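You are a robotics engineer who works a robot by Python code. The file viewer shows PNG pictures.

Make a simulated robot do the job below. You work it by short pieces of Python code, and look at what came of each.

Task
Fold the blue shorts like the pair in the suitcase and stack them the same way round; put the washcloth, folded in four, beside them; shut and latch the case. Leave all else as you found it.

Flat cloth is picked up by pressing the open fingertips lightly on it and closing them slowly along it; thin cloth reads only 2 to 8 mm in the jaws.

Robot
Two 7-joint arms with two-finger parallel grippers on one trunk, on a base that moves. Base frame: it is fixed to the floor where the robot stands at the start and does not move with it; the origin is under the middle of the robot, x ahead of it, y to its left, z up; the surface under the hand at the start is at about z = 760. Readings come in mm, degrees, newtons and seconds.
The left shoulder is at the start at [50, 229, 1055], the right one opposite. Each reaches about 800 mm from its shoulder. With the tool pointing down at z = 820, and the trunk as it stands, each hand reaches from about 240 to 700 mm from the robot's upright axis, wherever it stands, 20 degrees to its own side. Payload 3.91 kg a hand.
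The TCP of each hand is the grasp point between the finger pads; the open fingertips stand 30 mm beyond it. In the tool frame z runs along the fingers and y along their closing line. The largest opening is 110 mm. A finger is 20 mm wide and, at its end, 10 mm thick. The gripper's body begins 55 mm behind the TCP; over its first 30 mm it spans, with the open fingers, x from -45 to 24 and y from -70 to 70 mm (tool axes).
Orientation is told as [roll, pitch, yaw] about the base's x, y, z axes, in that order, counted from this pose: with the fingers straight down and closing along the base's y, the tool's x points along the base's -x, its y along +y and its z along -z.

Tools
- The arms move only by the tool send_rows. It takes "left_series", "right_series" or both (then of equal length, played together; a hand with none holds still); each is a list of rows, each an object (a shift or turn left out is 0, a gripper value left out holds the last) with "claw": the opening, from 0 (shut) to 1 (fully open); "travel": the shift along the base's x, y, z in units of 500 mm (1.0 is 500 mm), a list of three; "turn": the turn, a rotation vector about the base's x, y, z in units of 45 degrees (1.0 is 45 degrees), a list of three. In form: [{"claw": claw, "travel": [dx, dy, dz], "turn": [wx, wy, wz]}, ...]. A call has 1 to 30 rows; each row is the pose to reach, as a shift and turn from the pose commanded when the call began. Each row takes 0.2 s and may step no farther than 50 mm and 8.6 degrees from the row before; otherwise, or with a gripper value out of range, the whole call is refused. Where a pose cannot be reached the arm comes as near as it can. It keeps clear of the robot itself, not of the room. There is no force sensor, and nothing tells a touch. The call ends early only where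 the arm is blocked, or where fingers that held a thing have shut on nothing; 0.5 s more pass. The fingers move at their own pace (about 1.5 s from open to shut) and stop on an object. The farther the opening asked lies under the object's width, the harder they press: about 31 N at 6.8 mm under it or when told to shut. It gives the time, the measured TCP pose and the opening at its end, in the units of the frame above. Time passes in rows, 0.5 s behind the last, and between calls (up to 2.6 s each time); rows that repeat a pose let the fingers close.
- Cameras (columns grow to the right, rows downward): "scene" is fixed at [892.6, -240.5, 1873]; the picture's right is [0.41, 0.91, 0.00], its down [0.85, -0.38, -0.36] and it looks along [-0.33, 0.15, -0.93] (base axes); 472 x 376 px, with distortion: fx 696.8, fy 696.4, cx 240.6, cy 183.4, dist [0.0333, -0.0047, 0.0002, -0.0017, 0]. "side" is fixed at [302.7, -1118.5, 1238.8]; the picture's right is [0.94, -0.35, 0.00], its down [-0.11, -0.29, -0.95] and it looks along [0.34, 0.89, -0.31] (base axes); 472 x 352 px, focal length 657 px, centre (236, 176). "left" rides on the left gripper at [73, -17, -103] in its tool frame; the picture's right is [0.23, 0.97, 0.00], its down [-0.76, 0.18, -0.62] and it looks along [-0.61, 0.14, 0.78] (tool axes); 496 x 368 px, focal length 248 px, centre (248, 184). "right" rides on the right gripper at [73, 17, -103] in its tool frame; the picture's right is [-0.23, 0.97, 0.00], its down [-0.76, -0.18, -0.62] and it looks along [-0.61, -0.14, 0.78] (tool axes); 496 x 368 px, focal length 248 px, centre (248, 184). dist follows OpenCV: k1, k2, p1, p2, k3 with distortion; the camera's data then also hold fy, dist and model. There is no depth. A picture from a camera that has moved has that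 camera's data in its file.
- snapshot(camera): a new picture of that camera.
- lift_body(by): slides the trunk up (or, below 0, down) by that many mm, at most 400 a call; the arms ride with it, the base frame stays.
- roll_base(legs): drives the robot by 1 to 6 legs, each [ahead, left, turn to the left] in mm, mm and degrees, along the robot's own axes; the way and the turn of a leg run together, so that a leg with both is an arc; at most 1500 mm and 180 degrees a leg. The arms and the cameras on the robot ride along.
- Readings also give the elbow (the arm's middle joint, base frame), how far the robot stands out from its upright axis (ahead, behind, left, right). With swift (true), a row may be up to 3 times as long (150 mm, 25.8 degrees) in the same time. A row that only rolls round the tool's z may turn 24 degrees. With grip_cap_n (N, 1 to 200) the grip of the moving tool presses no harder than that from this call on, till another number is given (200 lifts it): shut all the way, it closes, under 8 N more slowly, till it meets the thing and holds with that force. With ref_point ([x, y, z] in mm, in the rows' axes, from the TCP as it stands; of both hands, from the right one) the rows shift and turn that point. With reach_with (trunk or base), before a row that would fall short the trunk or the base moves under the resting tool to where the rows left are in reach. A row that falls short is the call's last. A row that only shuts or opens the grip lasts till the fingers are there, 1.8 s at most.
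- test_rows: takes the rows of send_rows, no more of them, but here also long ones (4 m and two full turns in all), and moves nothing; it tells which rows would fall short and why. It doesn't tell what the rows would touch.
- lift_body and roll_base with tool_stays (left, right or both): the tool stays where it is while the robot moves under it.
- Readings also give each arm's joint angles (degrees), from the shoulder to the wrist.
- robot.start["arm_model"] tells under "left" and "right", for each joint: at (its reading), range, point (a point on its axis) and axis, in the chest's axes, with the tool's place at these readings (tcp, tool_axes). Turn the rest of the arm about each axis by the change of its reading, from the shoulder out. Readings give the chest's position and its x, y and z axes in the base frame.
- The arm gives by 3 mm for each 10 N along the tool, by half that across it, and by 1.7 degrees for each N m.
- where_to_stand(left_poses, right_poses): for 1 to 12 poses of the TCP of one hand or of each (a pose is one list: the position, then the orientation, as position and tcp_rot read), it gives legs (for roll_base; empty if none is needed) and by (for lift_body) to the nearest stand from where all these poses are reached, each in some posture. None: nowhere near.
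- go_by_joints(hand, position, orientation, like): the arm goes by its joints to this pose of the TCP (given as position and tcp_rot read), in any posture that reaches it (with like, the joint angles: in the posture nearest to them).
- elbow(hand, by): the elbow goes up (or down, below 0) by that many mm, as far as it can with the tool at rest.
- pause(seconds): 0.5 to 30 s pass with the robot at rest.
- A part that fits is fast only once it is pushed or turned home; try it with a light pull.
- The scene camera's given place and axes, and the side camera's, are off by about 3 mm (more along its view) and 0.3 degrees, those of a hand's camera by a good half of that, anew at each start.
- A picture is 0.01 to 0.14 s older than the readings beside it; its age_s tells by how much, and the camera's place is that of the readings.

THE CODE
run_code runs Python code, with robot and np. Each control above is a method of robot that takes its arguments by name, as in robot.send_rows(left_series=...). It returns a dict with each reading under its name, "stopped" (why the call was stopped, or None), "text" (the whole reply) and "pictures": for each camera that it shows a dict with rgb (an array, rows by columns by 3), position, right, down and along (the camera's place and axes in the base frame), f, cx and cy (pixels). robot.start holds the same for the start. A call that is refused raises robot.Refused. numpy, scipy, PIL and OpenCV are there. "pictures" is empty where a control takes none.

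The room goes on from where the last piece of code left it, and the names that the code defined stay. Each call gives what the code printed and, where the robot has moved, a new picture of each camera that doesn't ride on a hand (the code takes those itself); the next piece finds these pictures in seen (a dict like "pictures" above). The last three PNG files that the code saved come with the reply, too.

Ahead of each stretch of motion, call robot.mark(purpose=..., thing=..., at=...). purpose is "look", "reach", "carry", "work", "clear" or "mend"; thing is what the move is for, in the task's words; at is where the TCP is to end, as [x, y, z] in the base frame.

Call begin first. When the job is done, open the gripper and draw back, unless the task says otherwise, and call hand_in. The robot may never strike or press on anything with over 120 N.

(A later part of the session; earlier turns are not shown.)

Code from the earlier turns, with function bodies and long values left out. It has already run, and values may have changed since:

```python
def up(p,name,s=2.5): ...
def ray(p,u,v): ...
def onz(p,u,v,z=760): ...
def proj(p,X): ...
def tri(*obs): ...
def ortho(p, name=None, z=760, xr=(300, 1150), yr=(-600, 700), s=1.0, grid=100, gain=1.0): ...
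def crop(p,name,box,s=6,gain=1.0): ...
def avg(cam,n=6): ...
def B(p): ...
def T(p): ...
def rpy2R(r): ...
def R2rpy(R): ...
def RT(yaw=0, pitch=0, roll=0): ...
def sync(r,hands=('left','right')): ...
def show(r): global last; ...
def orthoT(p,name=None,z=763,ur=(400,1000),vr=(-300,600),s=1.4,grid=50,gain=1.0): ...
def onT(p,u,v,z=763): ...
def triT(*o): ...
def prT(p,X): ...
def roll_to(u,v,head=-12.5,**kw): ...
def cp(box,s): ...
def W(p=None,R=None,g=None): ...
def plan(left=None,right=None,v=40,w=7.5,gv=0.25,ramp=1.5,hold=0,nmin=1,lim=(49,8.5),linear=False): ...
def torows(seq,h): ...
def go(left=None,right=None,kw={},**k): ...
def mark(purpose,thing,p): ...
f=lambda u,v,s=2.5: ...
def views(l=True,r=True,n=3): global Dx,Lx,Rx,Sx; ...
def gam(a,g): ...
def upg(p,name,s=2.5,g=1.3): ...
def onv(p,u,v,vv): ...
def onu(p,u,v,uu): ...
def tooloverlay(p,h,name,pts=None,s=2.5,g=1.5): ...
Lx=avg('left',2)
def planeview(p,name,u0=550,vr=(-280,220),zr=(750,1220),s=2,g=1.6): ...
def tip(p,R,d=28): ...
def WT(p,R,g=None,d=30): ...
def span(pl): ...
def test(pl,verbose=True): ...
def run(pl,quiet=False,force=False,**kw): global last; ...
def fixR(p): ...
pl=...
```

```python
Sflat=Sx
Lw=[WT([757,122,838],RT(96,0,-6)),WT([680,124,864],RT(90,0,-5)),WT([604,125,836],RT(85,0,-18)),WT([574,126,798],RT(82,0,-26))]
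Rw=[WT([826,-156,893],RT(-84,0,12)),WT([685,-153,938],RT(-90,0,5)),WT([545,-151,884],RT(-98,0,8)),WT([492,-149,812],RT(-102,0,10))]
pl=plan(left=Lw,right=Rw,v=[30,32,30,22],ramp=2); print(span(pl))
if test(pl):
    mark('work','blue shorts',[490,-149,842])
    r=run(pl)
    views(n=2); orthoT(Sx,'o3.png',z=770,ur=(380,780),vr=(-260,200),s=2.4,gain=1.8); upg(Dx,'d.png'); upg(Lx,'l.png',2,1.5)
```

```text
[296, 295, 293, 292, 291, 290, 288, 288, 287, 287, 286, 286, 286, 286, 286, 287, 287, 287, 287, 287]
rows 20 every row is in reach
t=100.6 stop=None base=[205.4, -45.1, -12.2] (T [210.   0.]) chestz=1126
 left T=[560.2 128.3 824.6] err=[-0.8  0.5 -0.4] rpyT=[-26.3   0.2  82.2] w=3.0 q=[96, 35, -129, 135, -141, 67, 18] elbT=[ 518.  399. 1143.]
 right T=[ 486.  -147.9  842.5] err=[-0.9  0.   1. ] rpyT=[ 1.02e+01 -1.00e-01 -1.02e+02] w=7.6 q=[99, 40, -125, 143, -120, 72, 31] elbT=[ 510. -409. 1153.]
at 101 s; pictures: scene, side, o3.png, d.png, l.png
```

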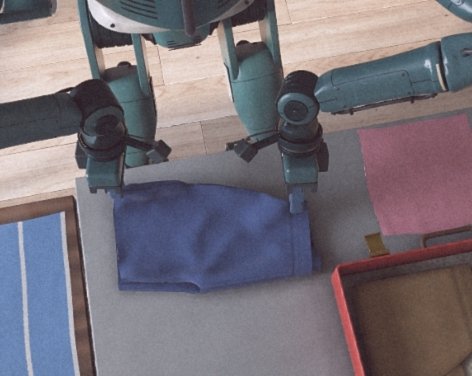

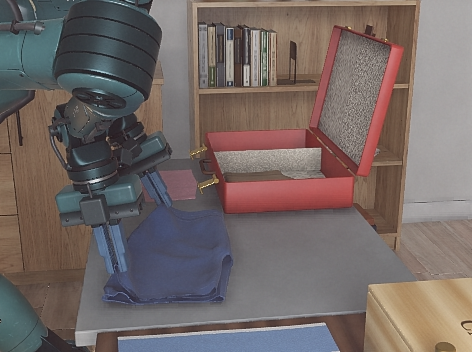

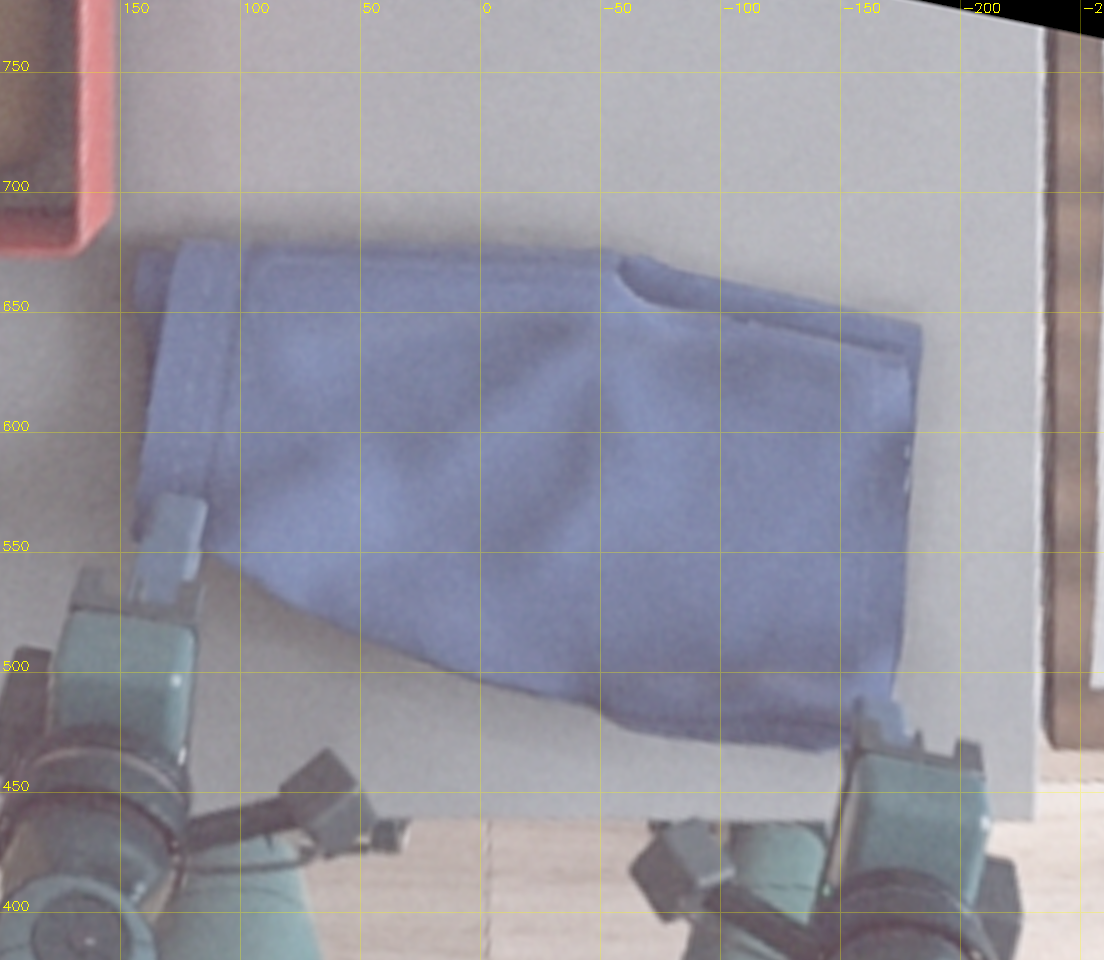

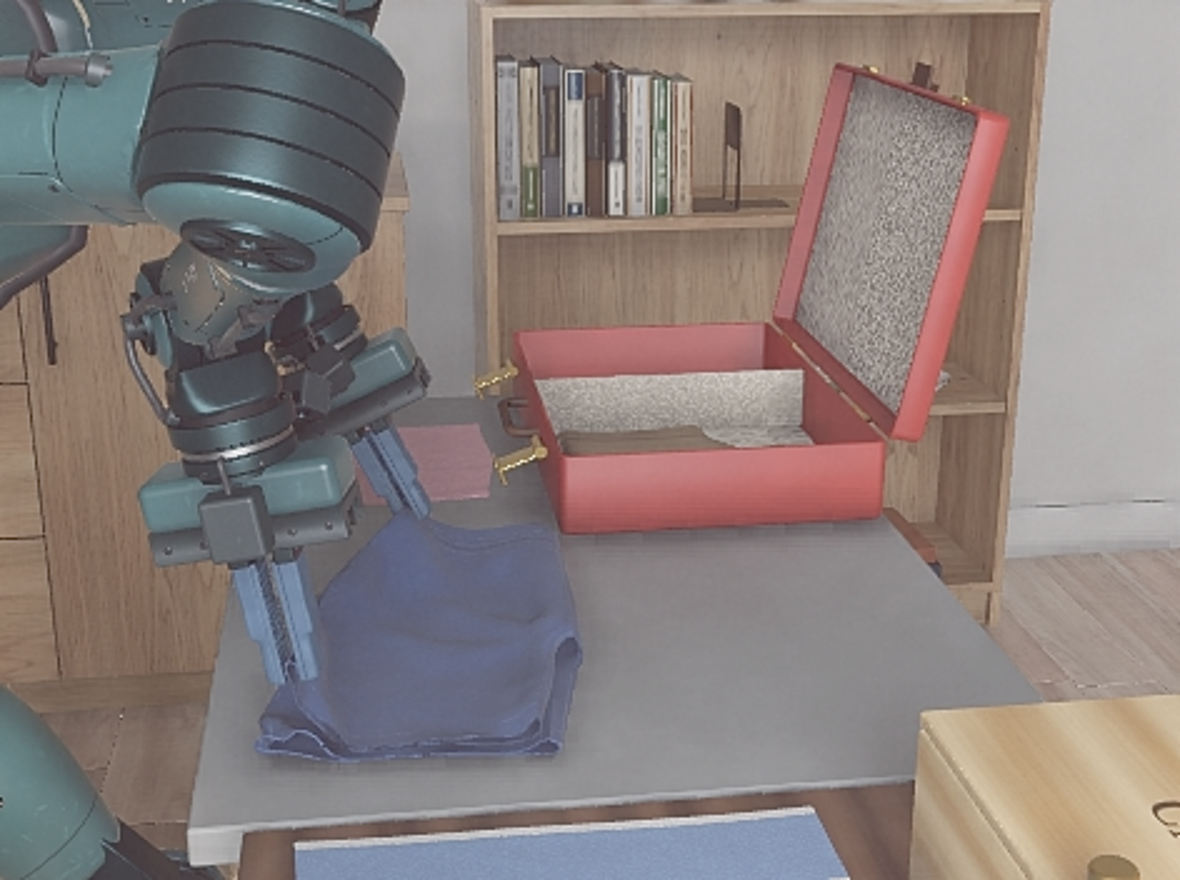

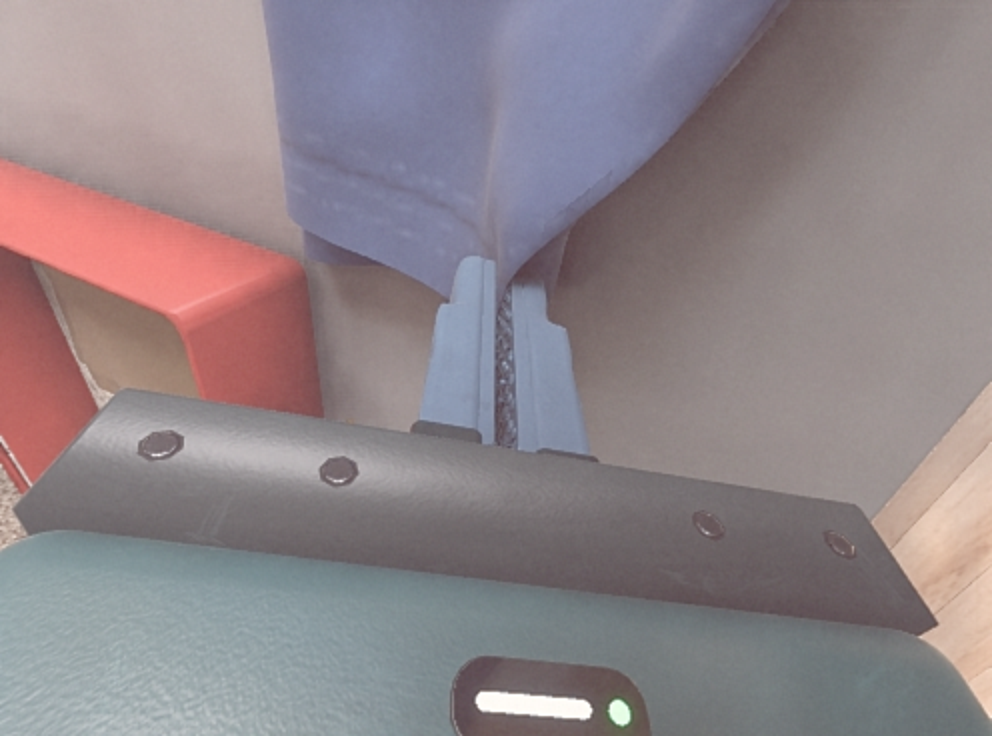

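```python
mark('work','blue shorts',[478,-147,806])
r=run(plan(left=[WT([565,130,775],RT(82,0,-28))],right=[WT([479,-147,776],RT(-102,0,12))],v=14))
mark('clear','blue shorts',[520,-150,870])
pl=plan(left=[WT([563,130,778],RT(82,0,-26),0.25),WT([552,132,800],RT(80,0,-18),0.3),WT([570,140,850],RT(62,0,-4),0.5)],
        right=[WT([477,-147,778],RT(-102,0,10),0.3),WT([476,-147,805],RT(-102,0,2),0.35),WT([515,-165,860],RT(-92,0,0),0.5)],gv=0.1)
r=run(pl)
views(n=3); orthoT(Sx,'o3.png',z=770,ur=(380,780),vr=(-260,200),s=2.4,gain=1.8); upg(Dx,'d.png'); upg(Lx,'l.png',2,1.5)
```

```text
t=101.9 stop=None base=[205.4, -45.1, -12.2] (T [210.   0.]) chestz=1126
 left T=[551.1 132.4 801.5] err=[0.  0.5 0. ] rpyT=[-28.    0.2  81.9] w=3.0 q=[89, 37, -128, 134, -150, 70, 18] elbT=[ 512.  408. 1109.]
 right T=[ 472.6 -145.4  806.5] err=[-0.3  0.3  1.2] rpyT=[  11.9   -0.2 -102.1] w=7.6 q=[89, 38, -127, 142, -131, 76, 36] elbT=[ 517. -400. 1111.]
t=104.3 stop=None base=[205.4, -45.1, -12.1] (T [210.   0.]) chestz=1126
 left T=[568.  140.6 880.7] err=[-0.1 -0.4  0.8] rpyT=[-4.5  0.1 62.3] w=55.9 q=[109, 39, -123, 126, -94, 62, -34] elbT=[ 497.  415. 1197.]
 right T=[ 514.9 -164.5  891.6] err=[-0.1  0.5  1.6] rpyT=[ -0.1   0.1 -92. ] w=56.2 q=[106, 49, -117, 136, -94, 72, -3] elbT=[ 473. -447. 1175.]
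at 104 s; pictures: scene, side, o3.png, d.png, l.png
```

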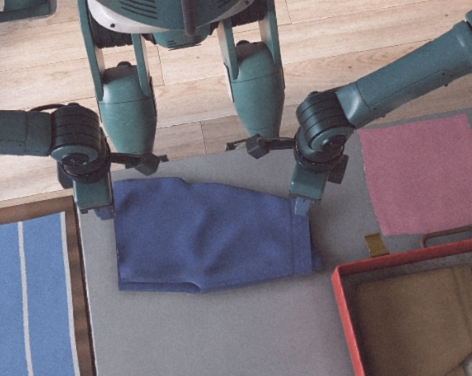

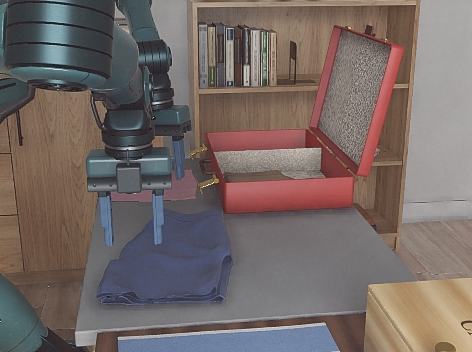

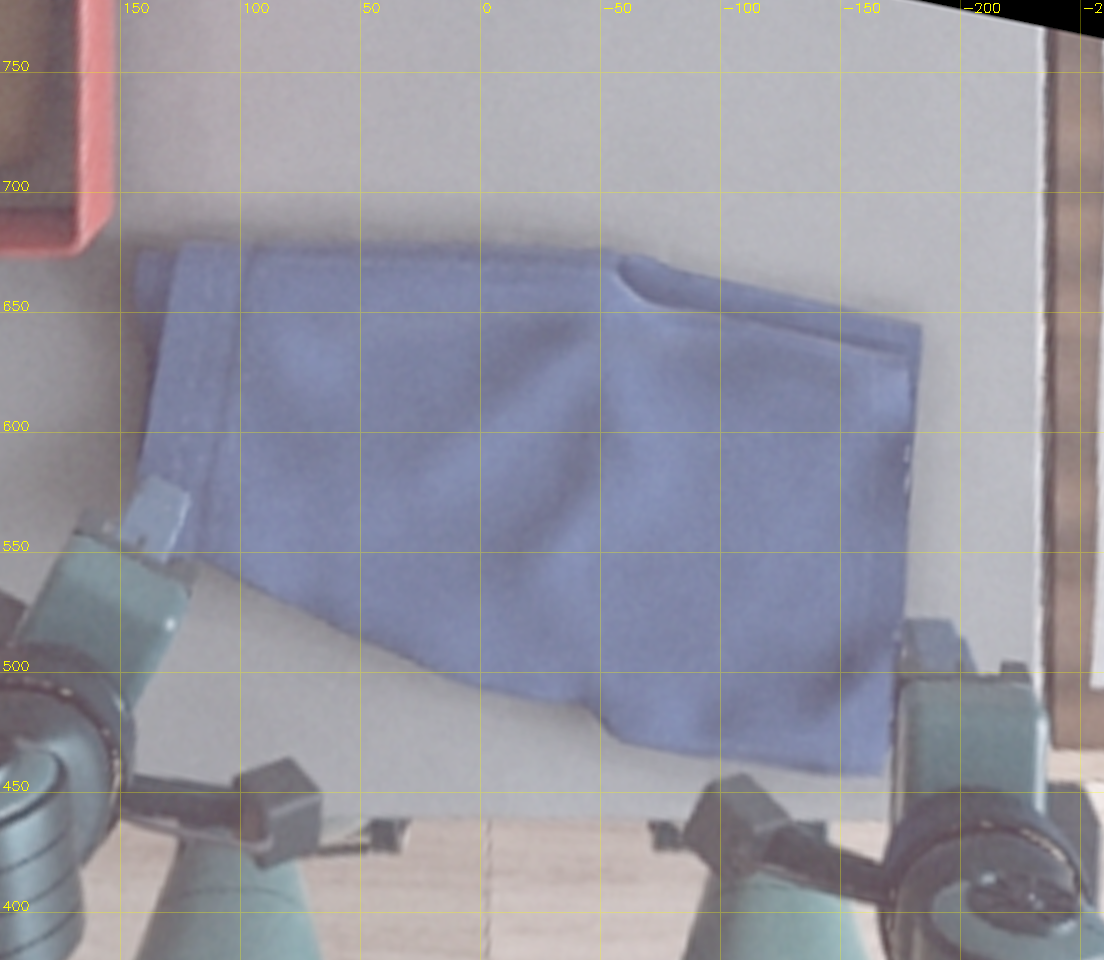

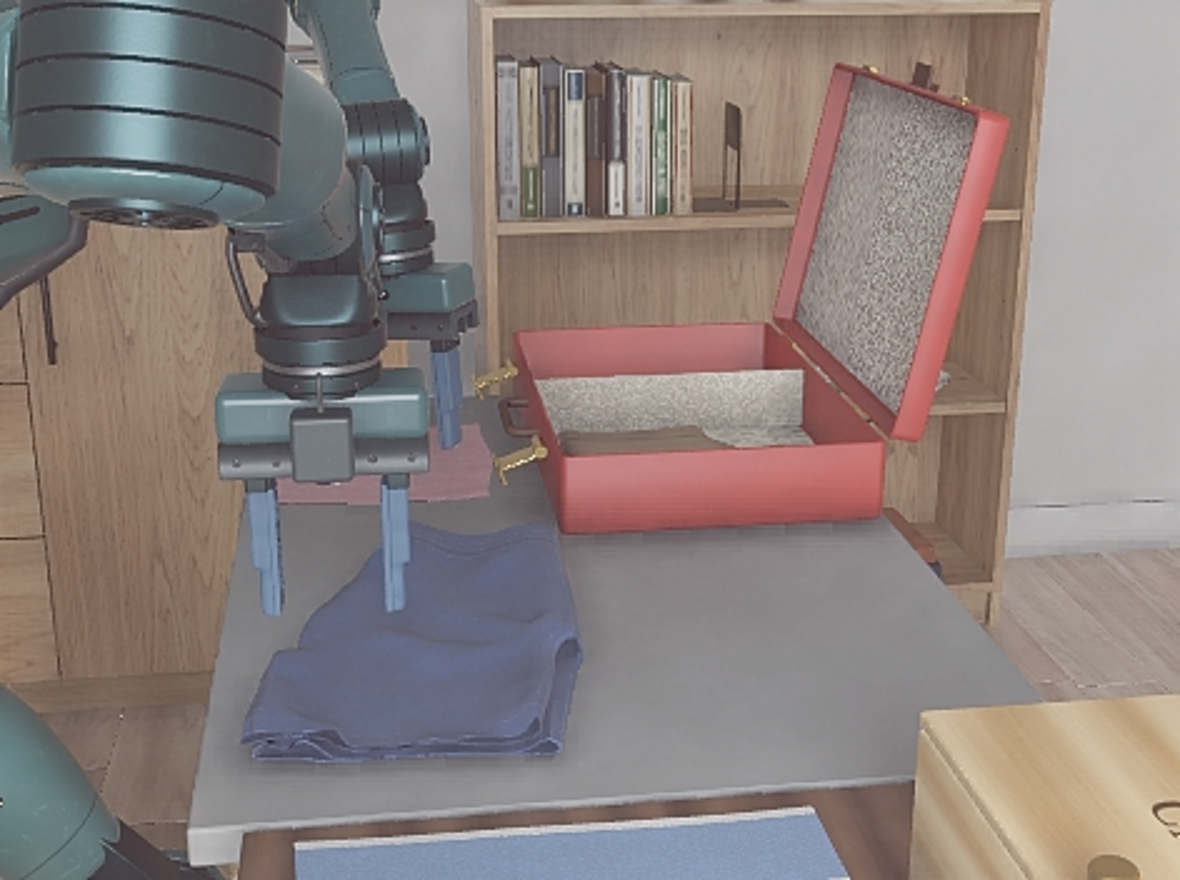

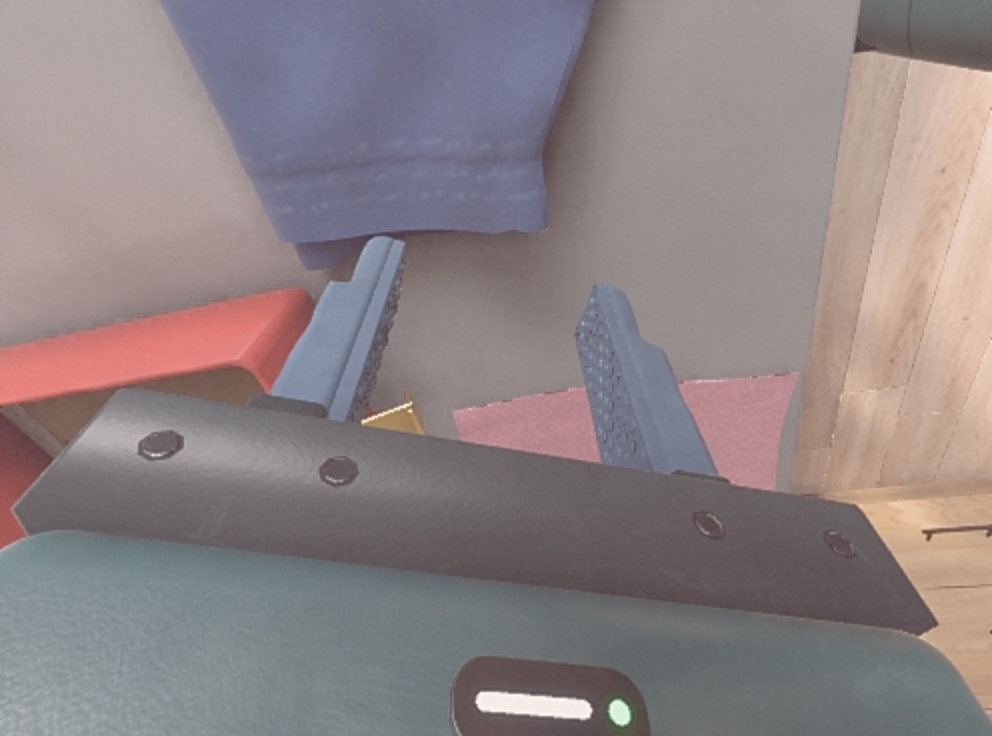

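```python
Shalf=Sx; La=Lx
mark('reach','blue shorts',[610,140,840])
r=go(left=[WT([610,138,812],RT(0,0,-12),0.42)],right=[W([530,-370,930],RT(-70))])
views(n=3); tooloverlay(Lx,'left','l.png'); 
orthoT(Lx,'o2.png',z=772,ur=(530,700),vr=(60,220),s=5,gain=1.5,grid=20)
```

```text
t=106.7 stop=None base=[205.4, -45.1, -12.1] (T [210.   0.]) chestz=1125
 left T=[609.6 144.3 841.9] err=[-0.4  0.   0.6] rpyT=[-12.5  -0.1   0.1] w=46.7 q=[101, 42, -123, 113, -87, 52, -114] elbT=[ 494.  428. 1161.]
 right T=[ 529.8 -370.2  930.6] err=[-0.2 -0.2  0.6] rpyT=[  0.2  -0.1 -69.9] w=56.2 q=[117, 91, -118, 128, -91, 89, -73] elbT=[ 279. -536. 1123.]
at 107 s; pictures: scene, side, l.png, o2.png
```

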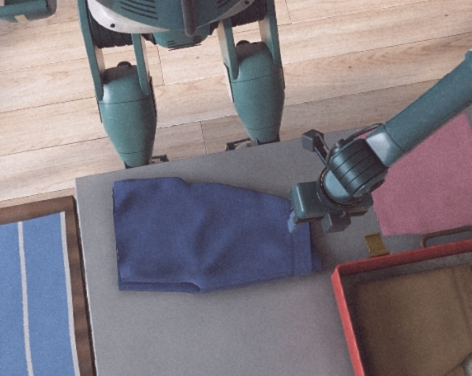

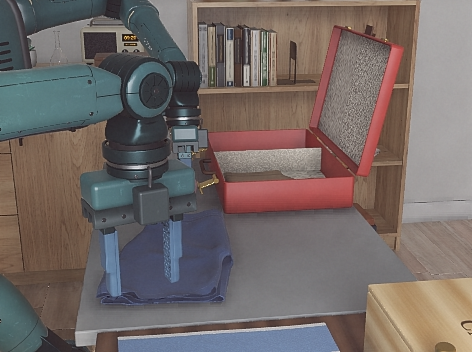

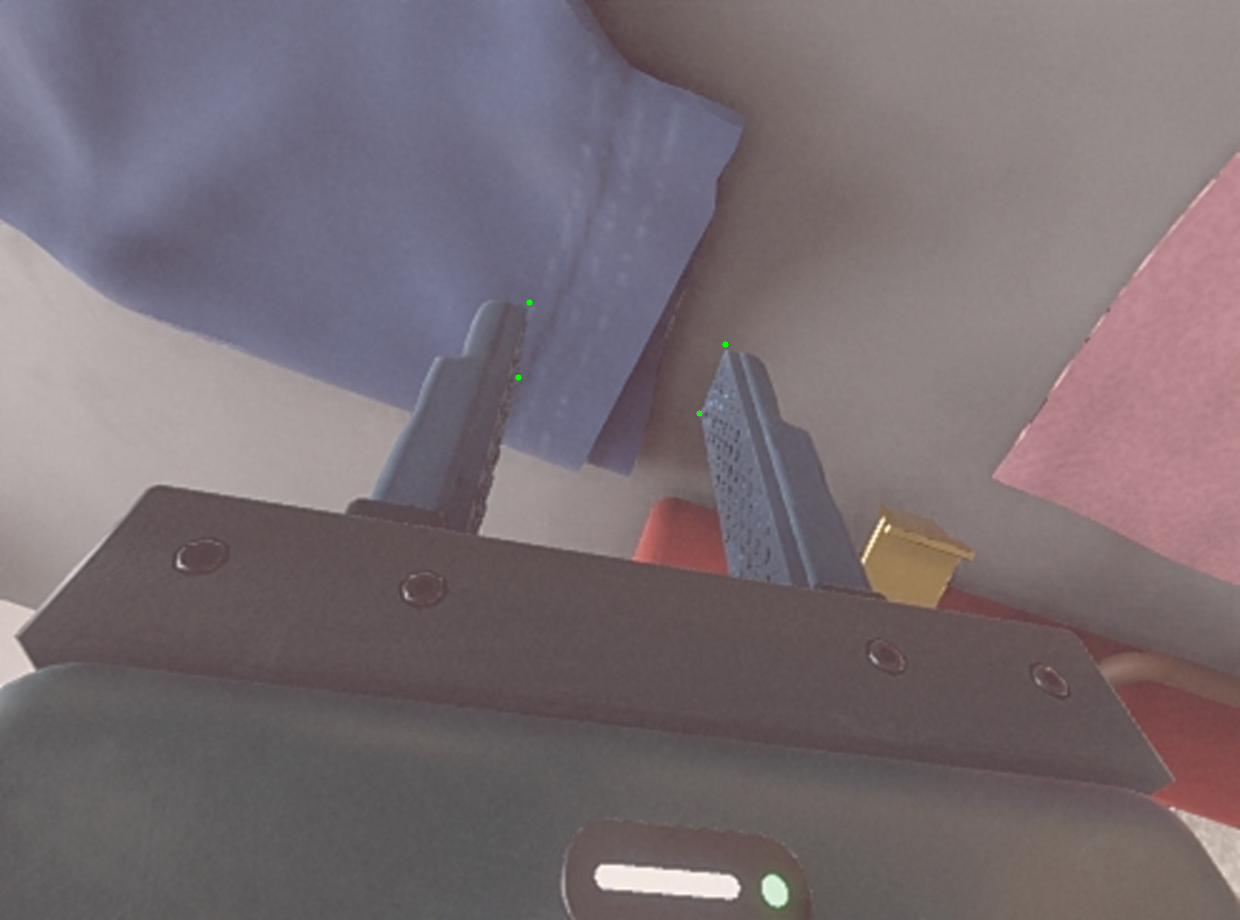

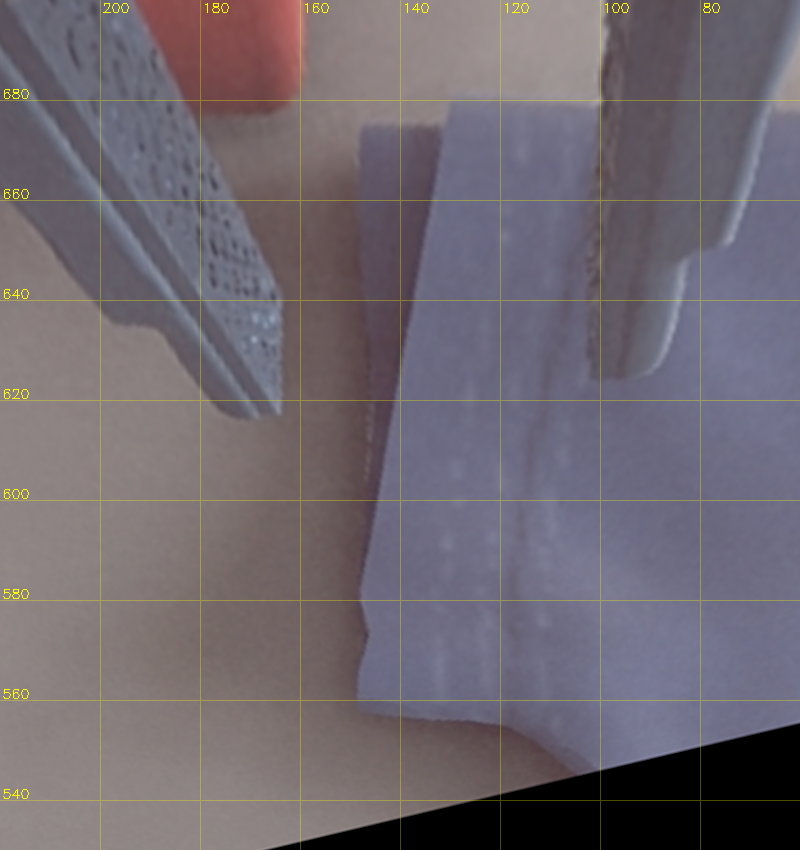

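```python
mark('reach','blue shorts',[608,144,791])
r=go(left=[WT([608,136,778],RT(0,0,-16)),WT([608,136,762],RT(0,0,-16))],v=[20,9])
Lx=avg('left',2); tooloverlay(Lx,'left','l0.png',s=2)
mark('work','blue shorts',[608,143,791])
r=go(left=[WT([608,136,761],RT(0,0,-12),0.0)],gv=0.055,hold=1,ramp=0.5)
Lx=avg('left',2); tooloverlay(Lx,'left','l.png',s=2)
```

```text
t=108.0 stop=None base=[205.4, -45.0, -12.1] (T [210.   1.]) chestz=1126
 left T=[608.6 145.  796.9] err=[0.6 0.7 6.1] rpyT=[-16.   -0.2   0.2] w=46.4 q=[94, 42, -124, 110, -90, 45, -116] elbT=[ 495.  430. 1131.]
 right T=[ 529.  -369.9  930.6] err=[-1.   0.1  0.6] rpyT=[  0.2  -0.2 -70. ] w=56.2 q=[117, 91, -118, 128, -91, 89, -72] elbT=[ 279. -536. 1124.]
t=109.8 stop=None base=[205.4, -45.1, -12.2] (T [210.   0.]) chestz=1126
 left T=[609.  142.2 794.9] err=[ 1.  -0.1  4.6] rpyT=[-12.9   0.    0.1] w=7.6 q=[94, 40, -124, 110, -92, 48, -113] elbT=[ 503.  420. 1134.]
 right T=[ 528.8 -369.7  930.7] err=[-1.2  0.3  0.7] rpyT=[  0.2  -0.2 -70. ] w=56.2 q=[117, 91, -118, 128, -91, 89, -72] elbT=[ 279. -536. 1123.]
at 110 s; pictures: scene, side, l0.png, l.png
```

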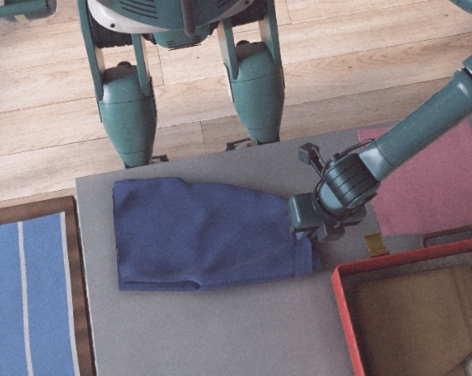

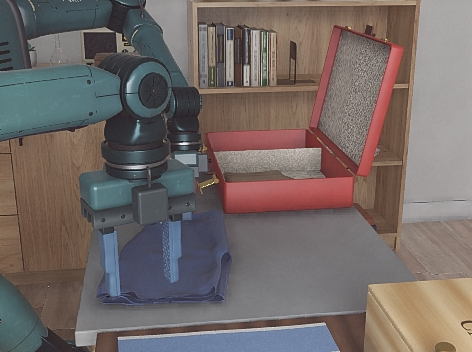

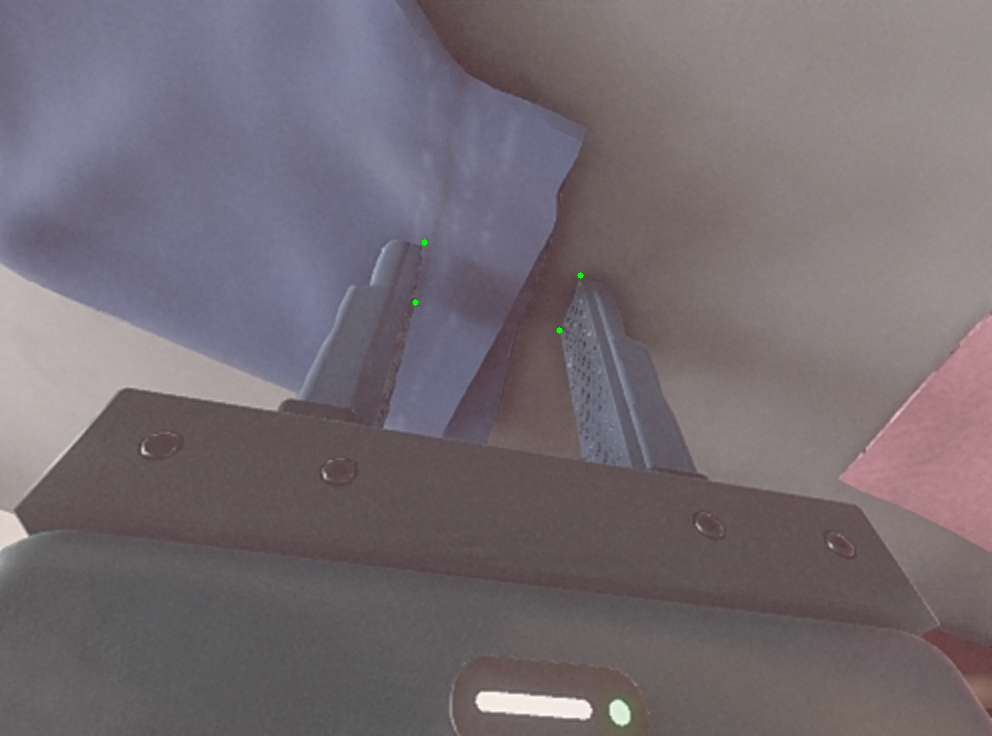

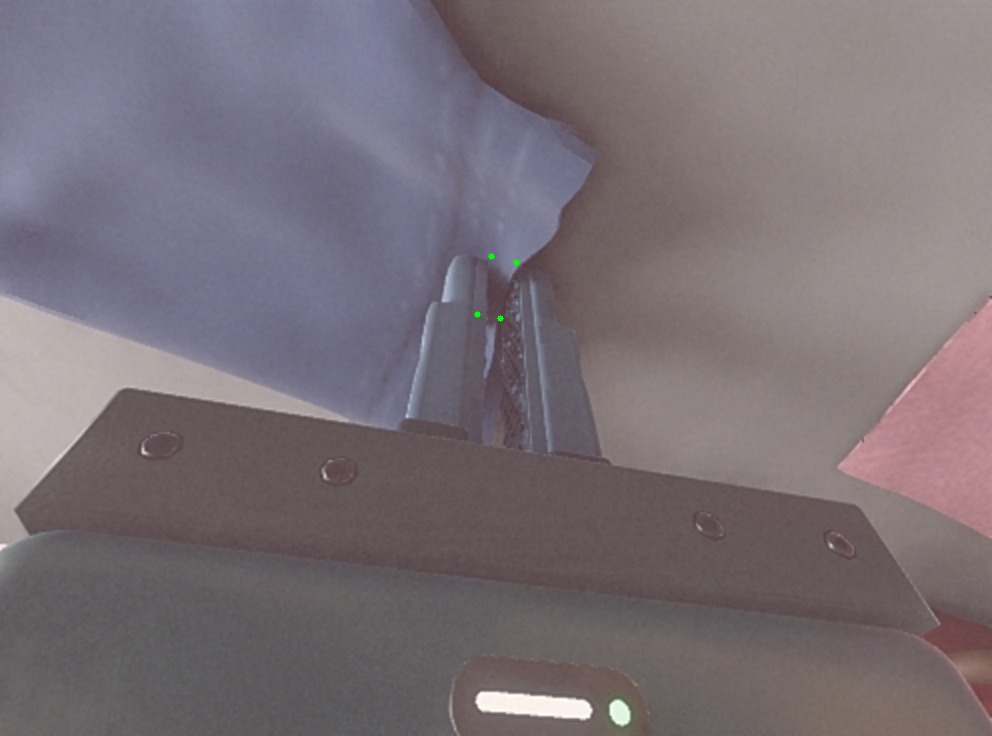

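```python
mark('work','blue shorts',[608,115,860])
r=go(left=[WT([608,133,790],RT(0,0,-14)),WT([608,108,835],RT(0,0,-14))],right=[W([470,-420,960],RT(-60))],v=[14,22])
views(n=2); tooloverlay(Lx,'left','l.png',s=2); upg(Dx,'d.png'); upg(Sx,'s.png',2.5,1.5)
```

```text
t=112.2 stop=None base=[205.4, -45.1, -12.1] (T [210.   0.]) chestz=1124
 left T=[608.2 115.6 864.8] err=[0.2 0.3 0.7] rpyT=[-14.1   0.    0. ] w=3.8 q=[102, 39, -119, 114, -84, 53, -111] elbT=[ 502.  417. 1168.]
 right T=[ 469.6 -419.7  960.8] err=[-0.4  0.3  0.8] rpyT=[  0.   -0.2 -60.2] w=56.2 q=[123, 108, -110, 132, -90, 105, -94] elbT=[ 199. -526. 1075.]
at 112 s; pictures: scene, side, l.png, d.png, s.png
```

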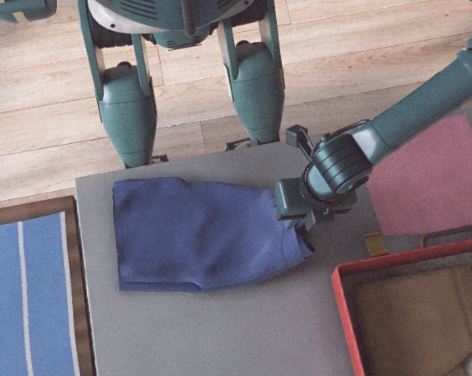

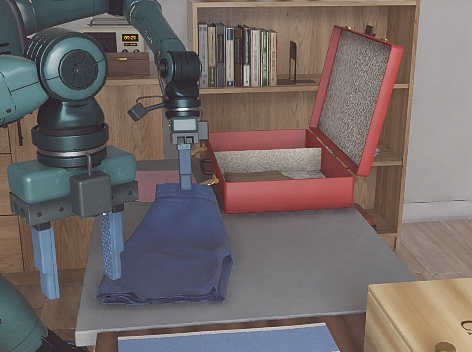

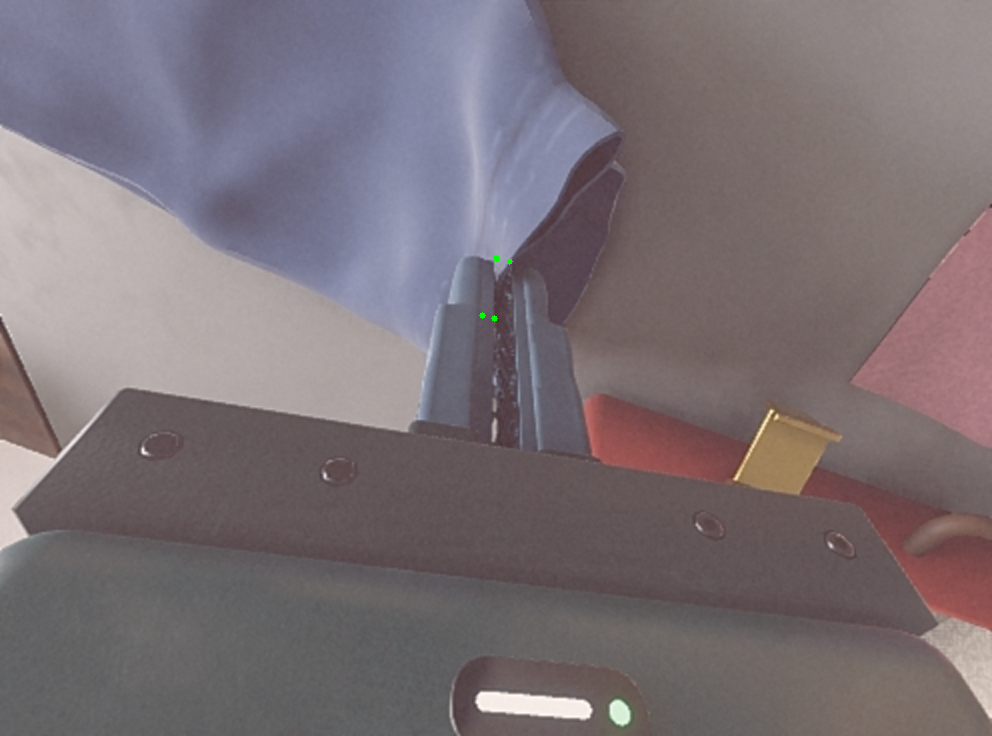

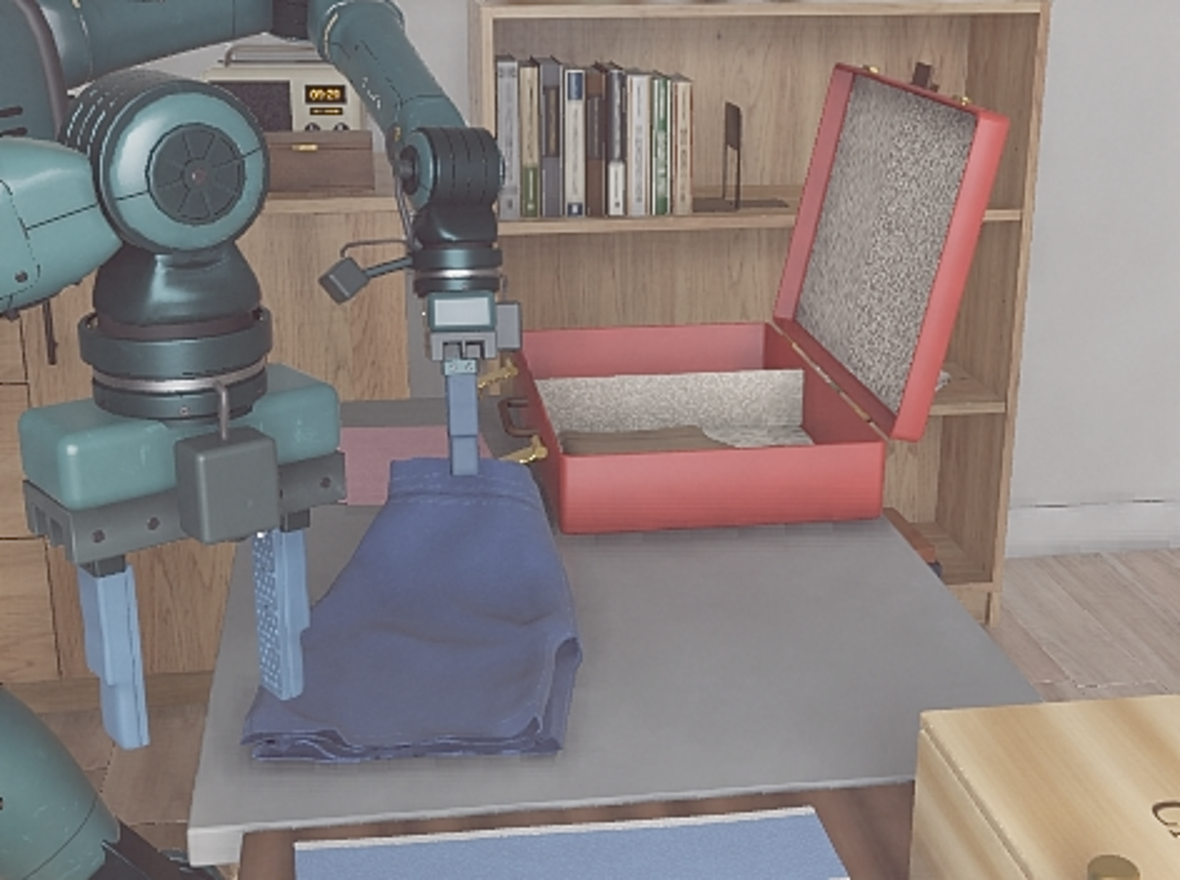

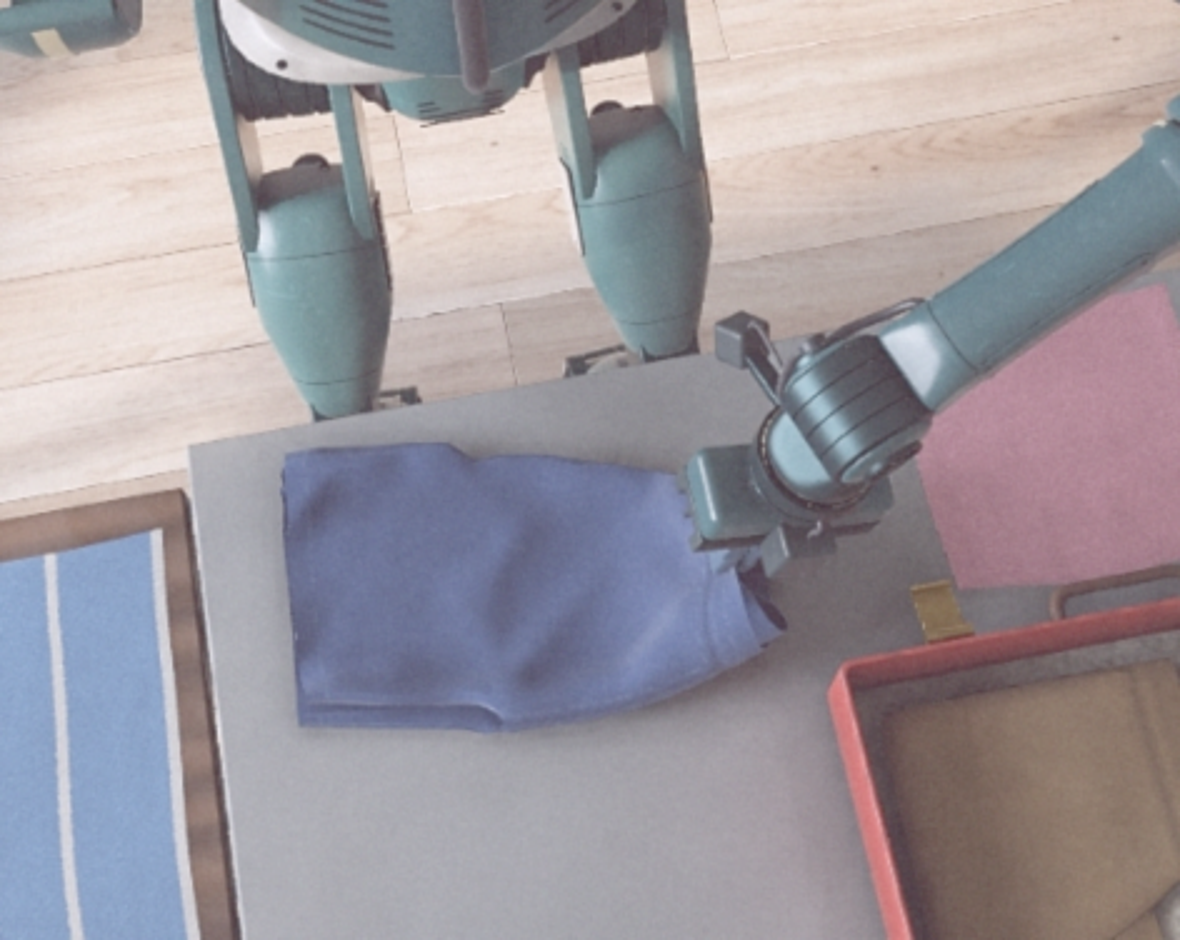

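```python
pl=plan(left=[WT([608,48,893],RT(0,0,-10)),WT([608,-28,912],RT(0,0,-3)),WT([608,-115,884],RT(0,0,5)),WT([608,-165,832],RT(0,0,10)),WT([608,-180,803],RT(0,0,12))],v=[26,28,28,24,16],ramp=2)
mark('work','blue shorts',[608,-186,832])
r=run(pl)
views(n=2); tooloverlay(Lx,'left','l.png',s=2); upg(Dx,'d.png'); upg(Sx,'s.png',2.5,1.5)
```

```text
rows 17 left hand would fall short: row 14, 15, 16, 17 (row 14: joint 2 at its end (1 is at the shoulder); short by 7.0 mm and 1.0 degrees; no clear posture reaches the last pose from here; it does with the base 0.0 mm ahead and -100.0 to the left; it does with the tool turned by [-15.0, 3.0, 0.0] degrees about the base axes; with reach_with the robot looks for a place from which the rows are in reach)
Traceback (most recent call last):
  File "code53", line 4, in <module>
    r=run(pl)
  File "code37", line 10, in run
    if not force and not test(pl,False): raise RuntimeError('not in reach; nothing moved')
                                         ^^^^^^^^^^^^^^^^^^^^^^^^^^^^^^^^^^^^^^^^^^^^^^^^^
RuntimeError: not in reach; nothing moved
at 112 s; pictures: scene, side
```

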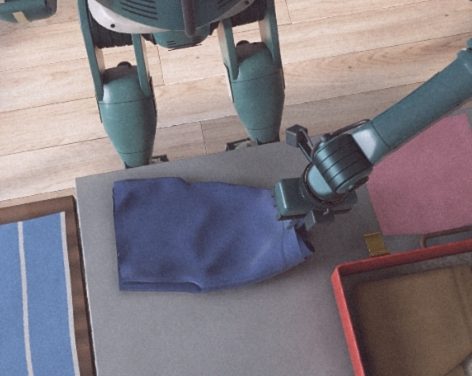

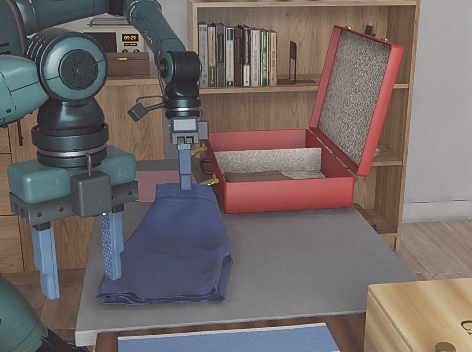

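```python
for tl in (6,3,0,-4):
    pl=plan(left=[WT([608,48,893],RT(0,0,-10)),WT([608,-28,912],RT(0,0,-5)),WT([608,-115,884],RT(0,0,0)),WT([608,-165,832],RT(0,0,tl)),WT([608,-180,803],RT(0,0,tl)),WT([608,-187,782],RT(0,0,tl))],v=[26,28,28,24,16,12],ramp=2)
    print(tl); test(pl)
```

```text
6
rows 19 left hand would fall short: row 16, 17, 18, 19 (row 16: joint 2 at its end (1 is at the shoulder); short by 10.0 mm and 0.0 degrees; no clear posture reaches the last pose from here; it does with the base 0.0 mm ahead and -100.0 to the left; it does with the tool turned by [-15.0, 3.0, 0.0] degrees about the base axes; with reach_with the robot looks for a place from which the rows are in reach)
3
rows 19 left hand would fall short: row 18, 19 (row 18: joint 2 at its end (1 is at the shoulder); short by 6.0 mm and 0.0 degrees; the last pose is in reach with the trunk moved by -50.0 mm; with reach_with the robot looks for a place from which the rows are in reach)
0
rows 19 every row is in reach
-4
rows 19 every row is in reach
at 112 s; pictures: scene, side
```

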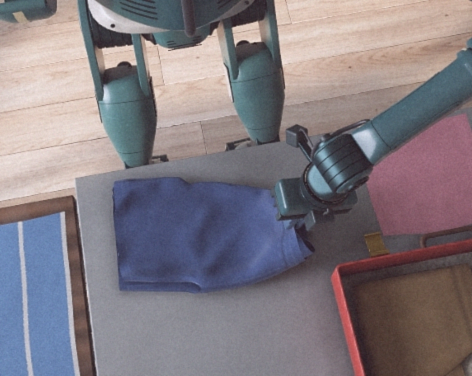

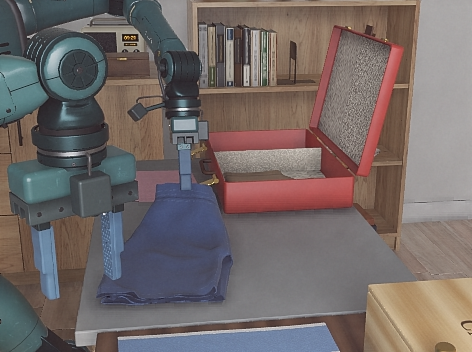

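```python
pl=plan(left=[WT([608,48,893],RT(0,0,-10)),WT([608,-28,912],RT(0,0,-5)),WT([608,-115,884],RT(0,0,0)),WT([608,-165,832],RT(0,0,0)),WT([608,-180,803],RT(0,0,0))],v=[26,28,28,24,16],ramp=2)
mark('work','blue shorts',[608,-180,833])
r=run(pl)
views(n=2); tooloverlay(Lx,'left','l.png',s=2); upg(Dx,'d.png'); upg(Sx,'s.png',2.5,1.5)
```

```text
t=116.0 stop=None base=[205.4, -45.1, -12.1] (T [210.   0.]) chestz=1126
 left T=[ 607.8 -179.9  833.1] err=[-0.2  0.1  0.1] rpyT=[-0.2  0.1  0.2] w=3.8 q=[90, -23, -113, 59, -77, 70, -101] elbT=[ 536.   96. 1120.]
 right T=[ 469.6 -419.7  960.7] err=[-0.4  0.3  0.7] rpyT=[ -0.   -0.2 -60.1] w=56.2 q=[123, 108, -111, 132, -91, 104, -94] elbT=[ 199. -526. 1077.]
at 116 s; pictures: scene, side, l.png, d.png, s.png
```

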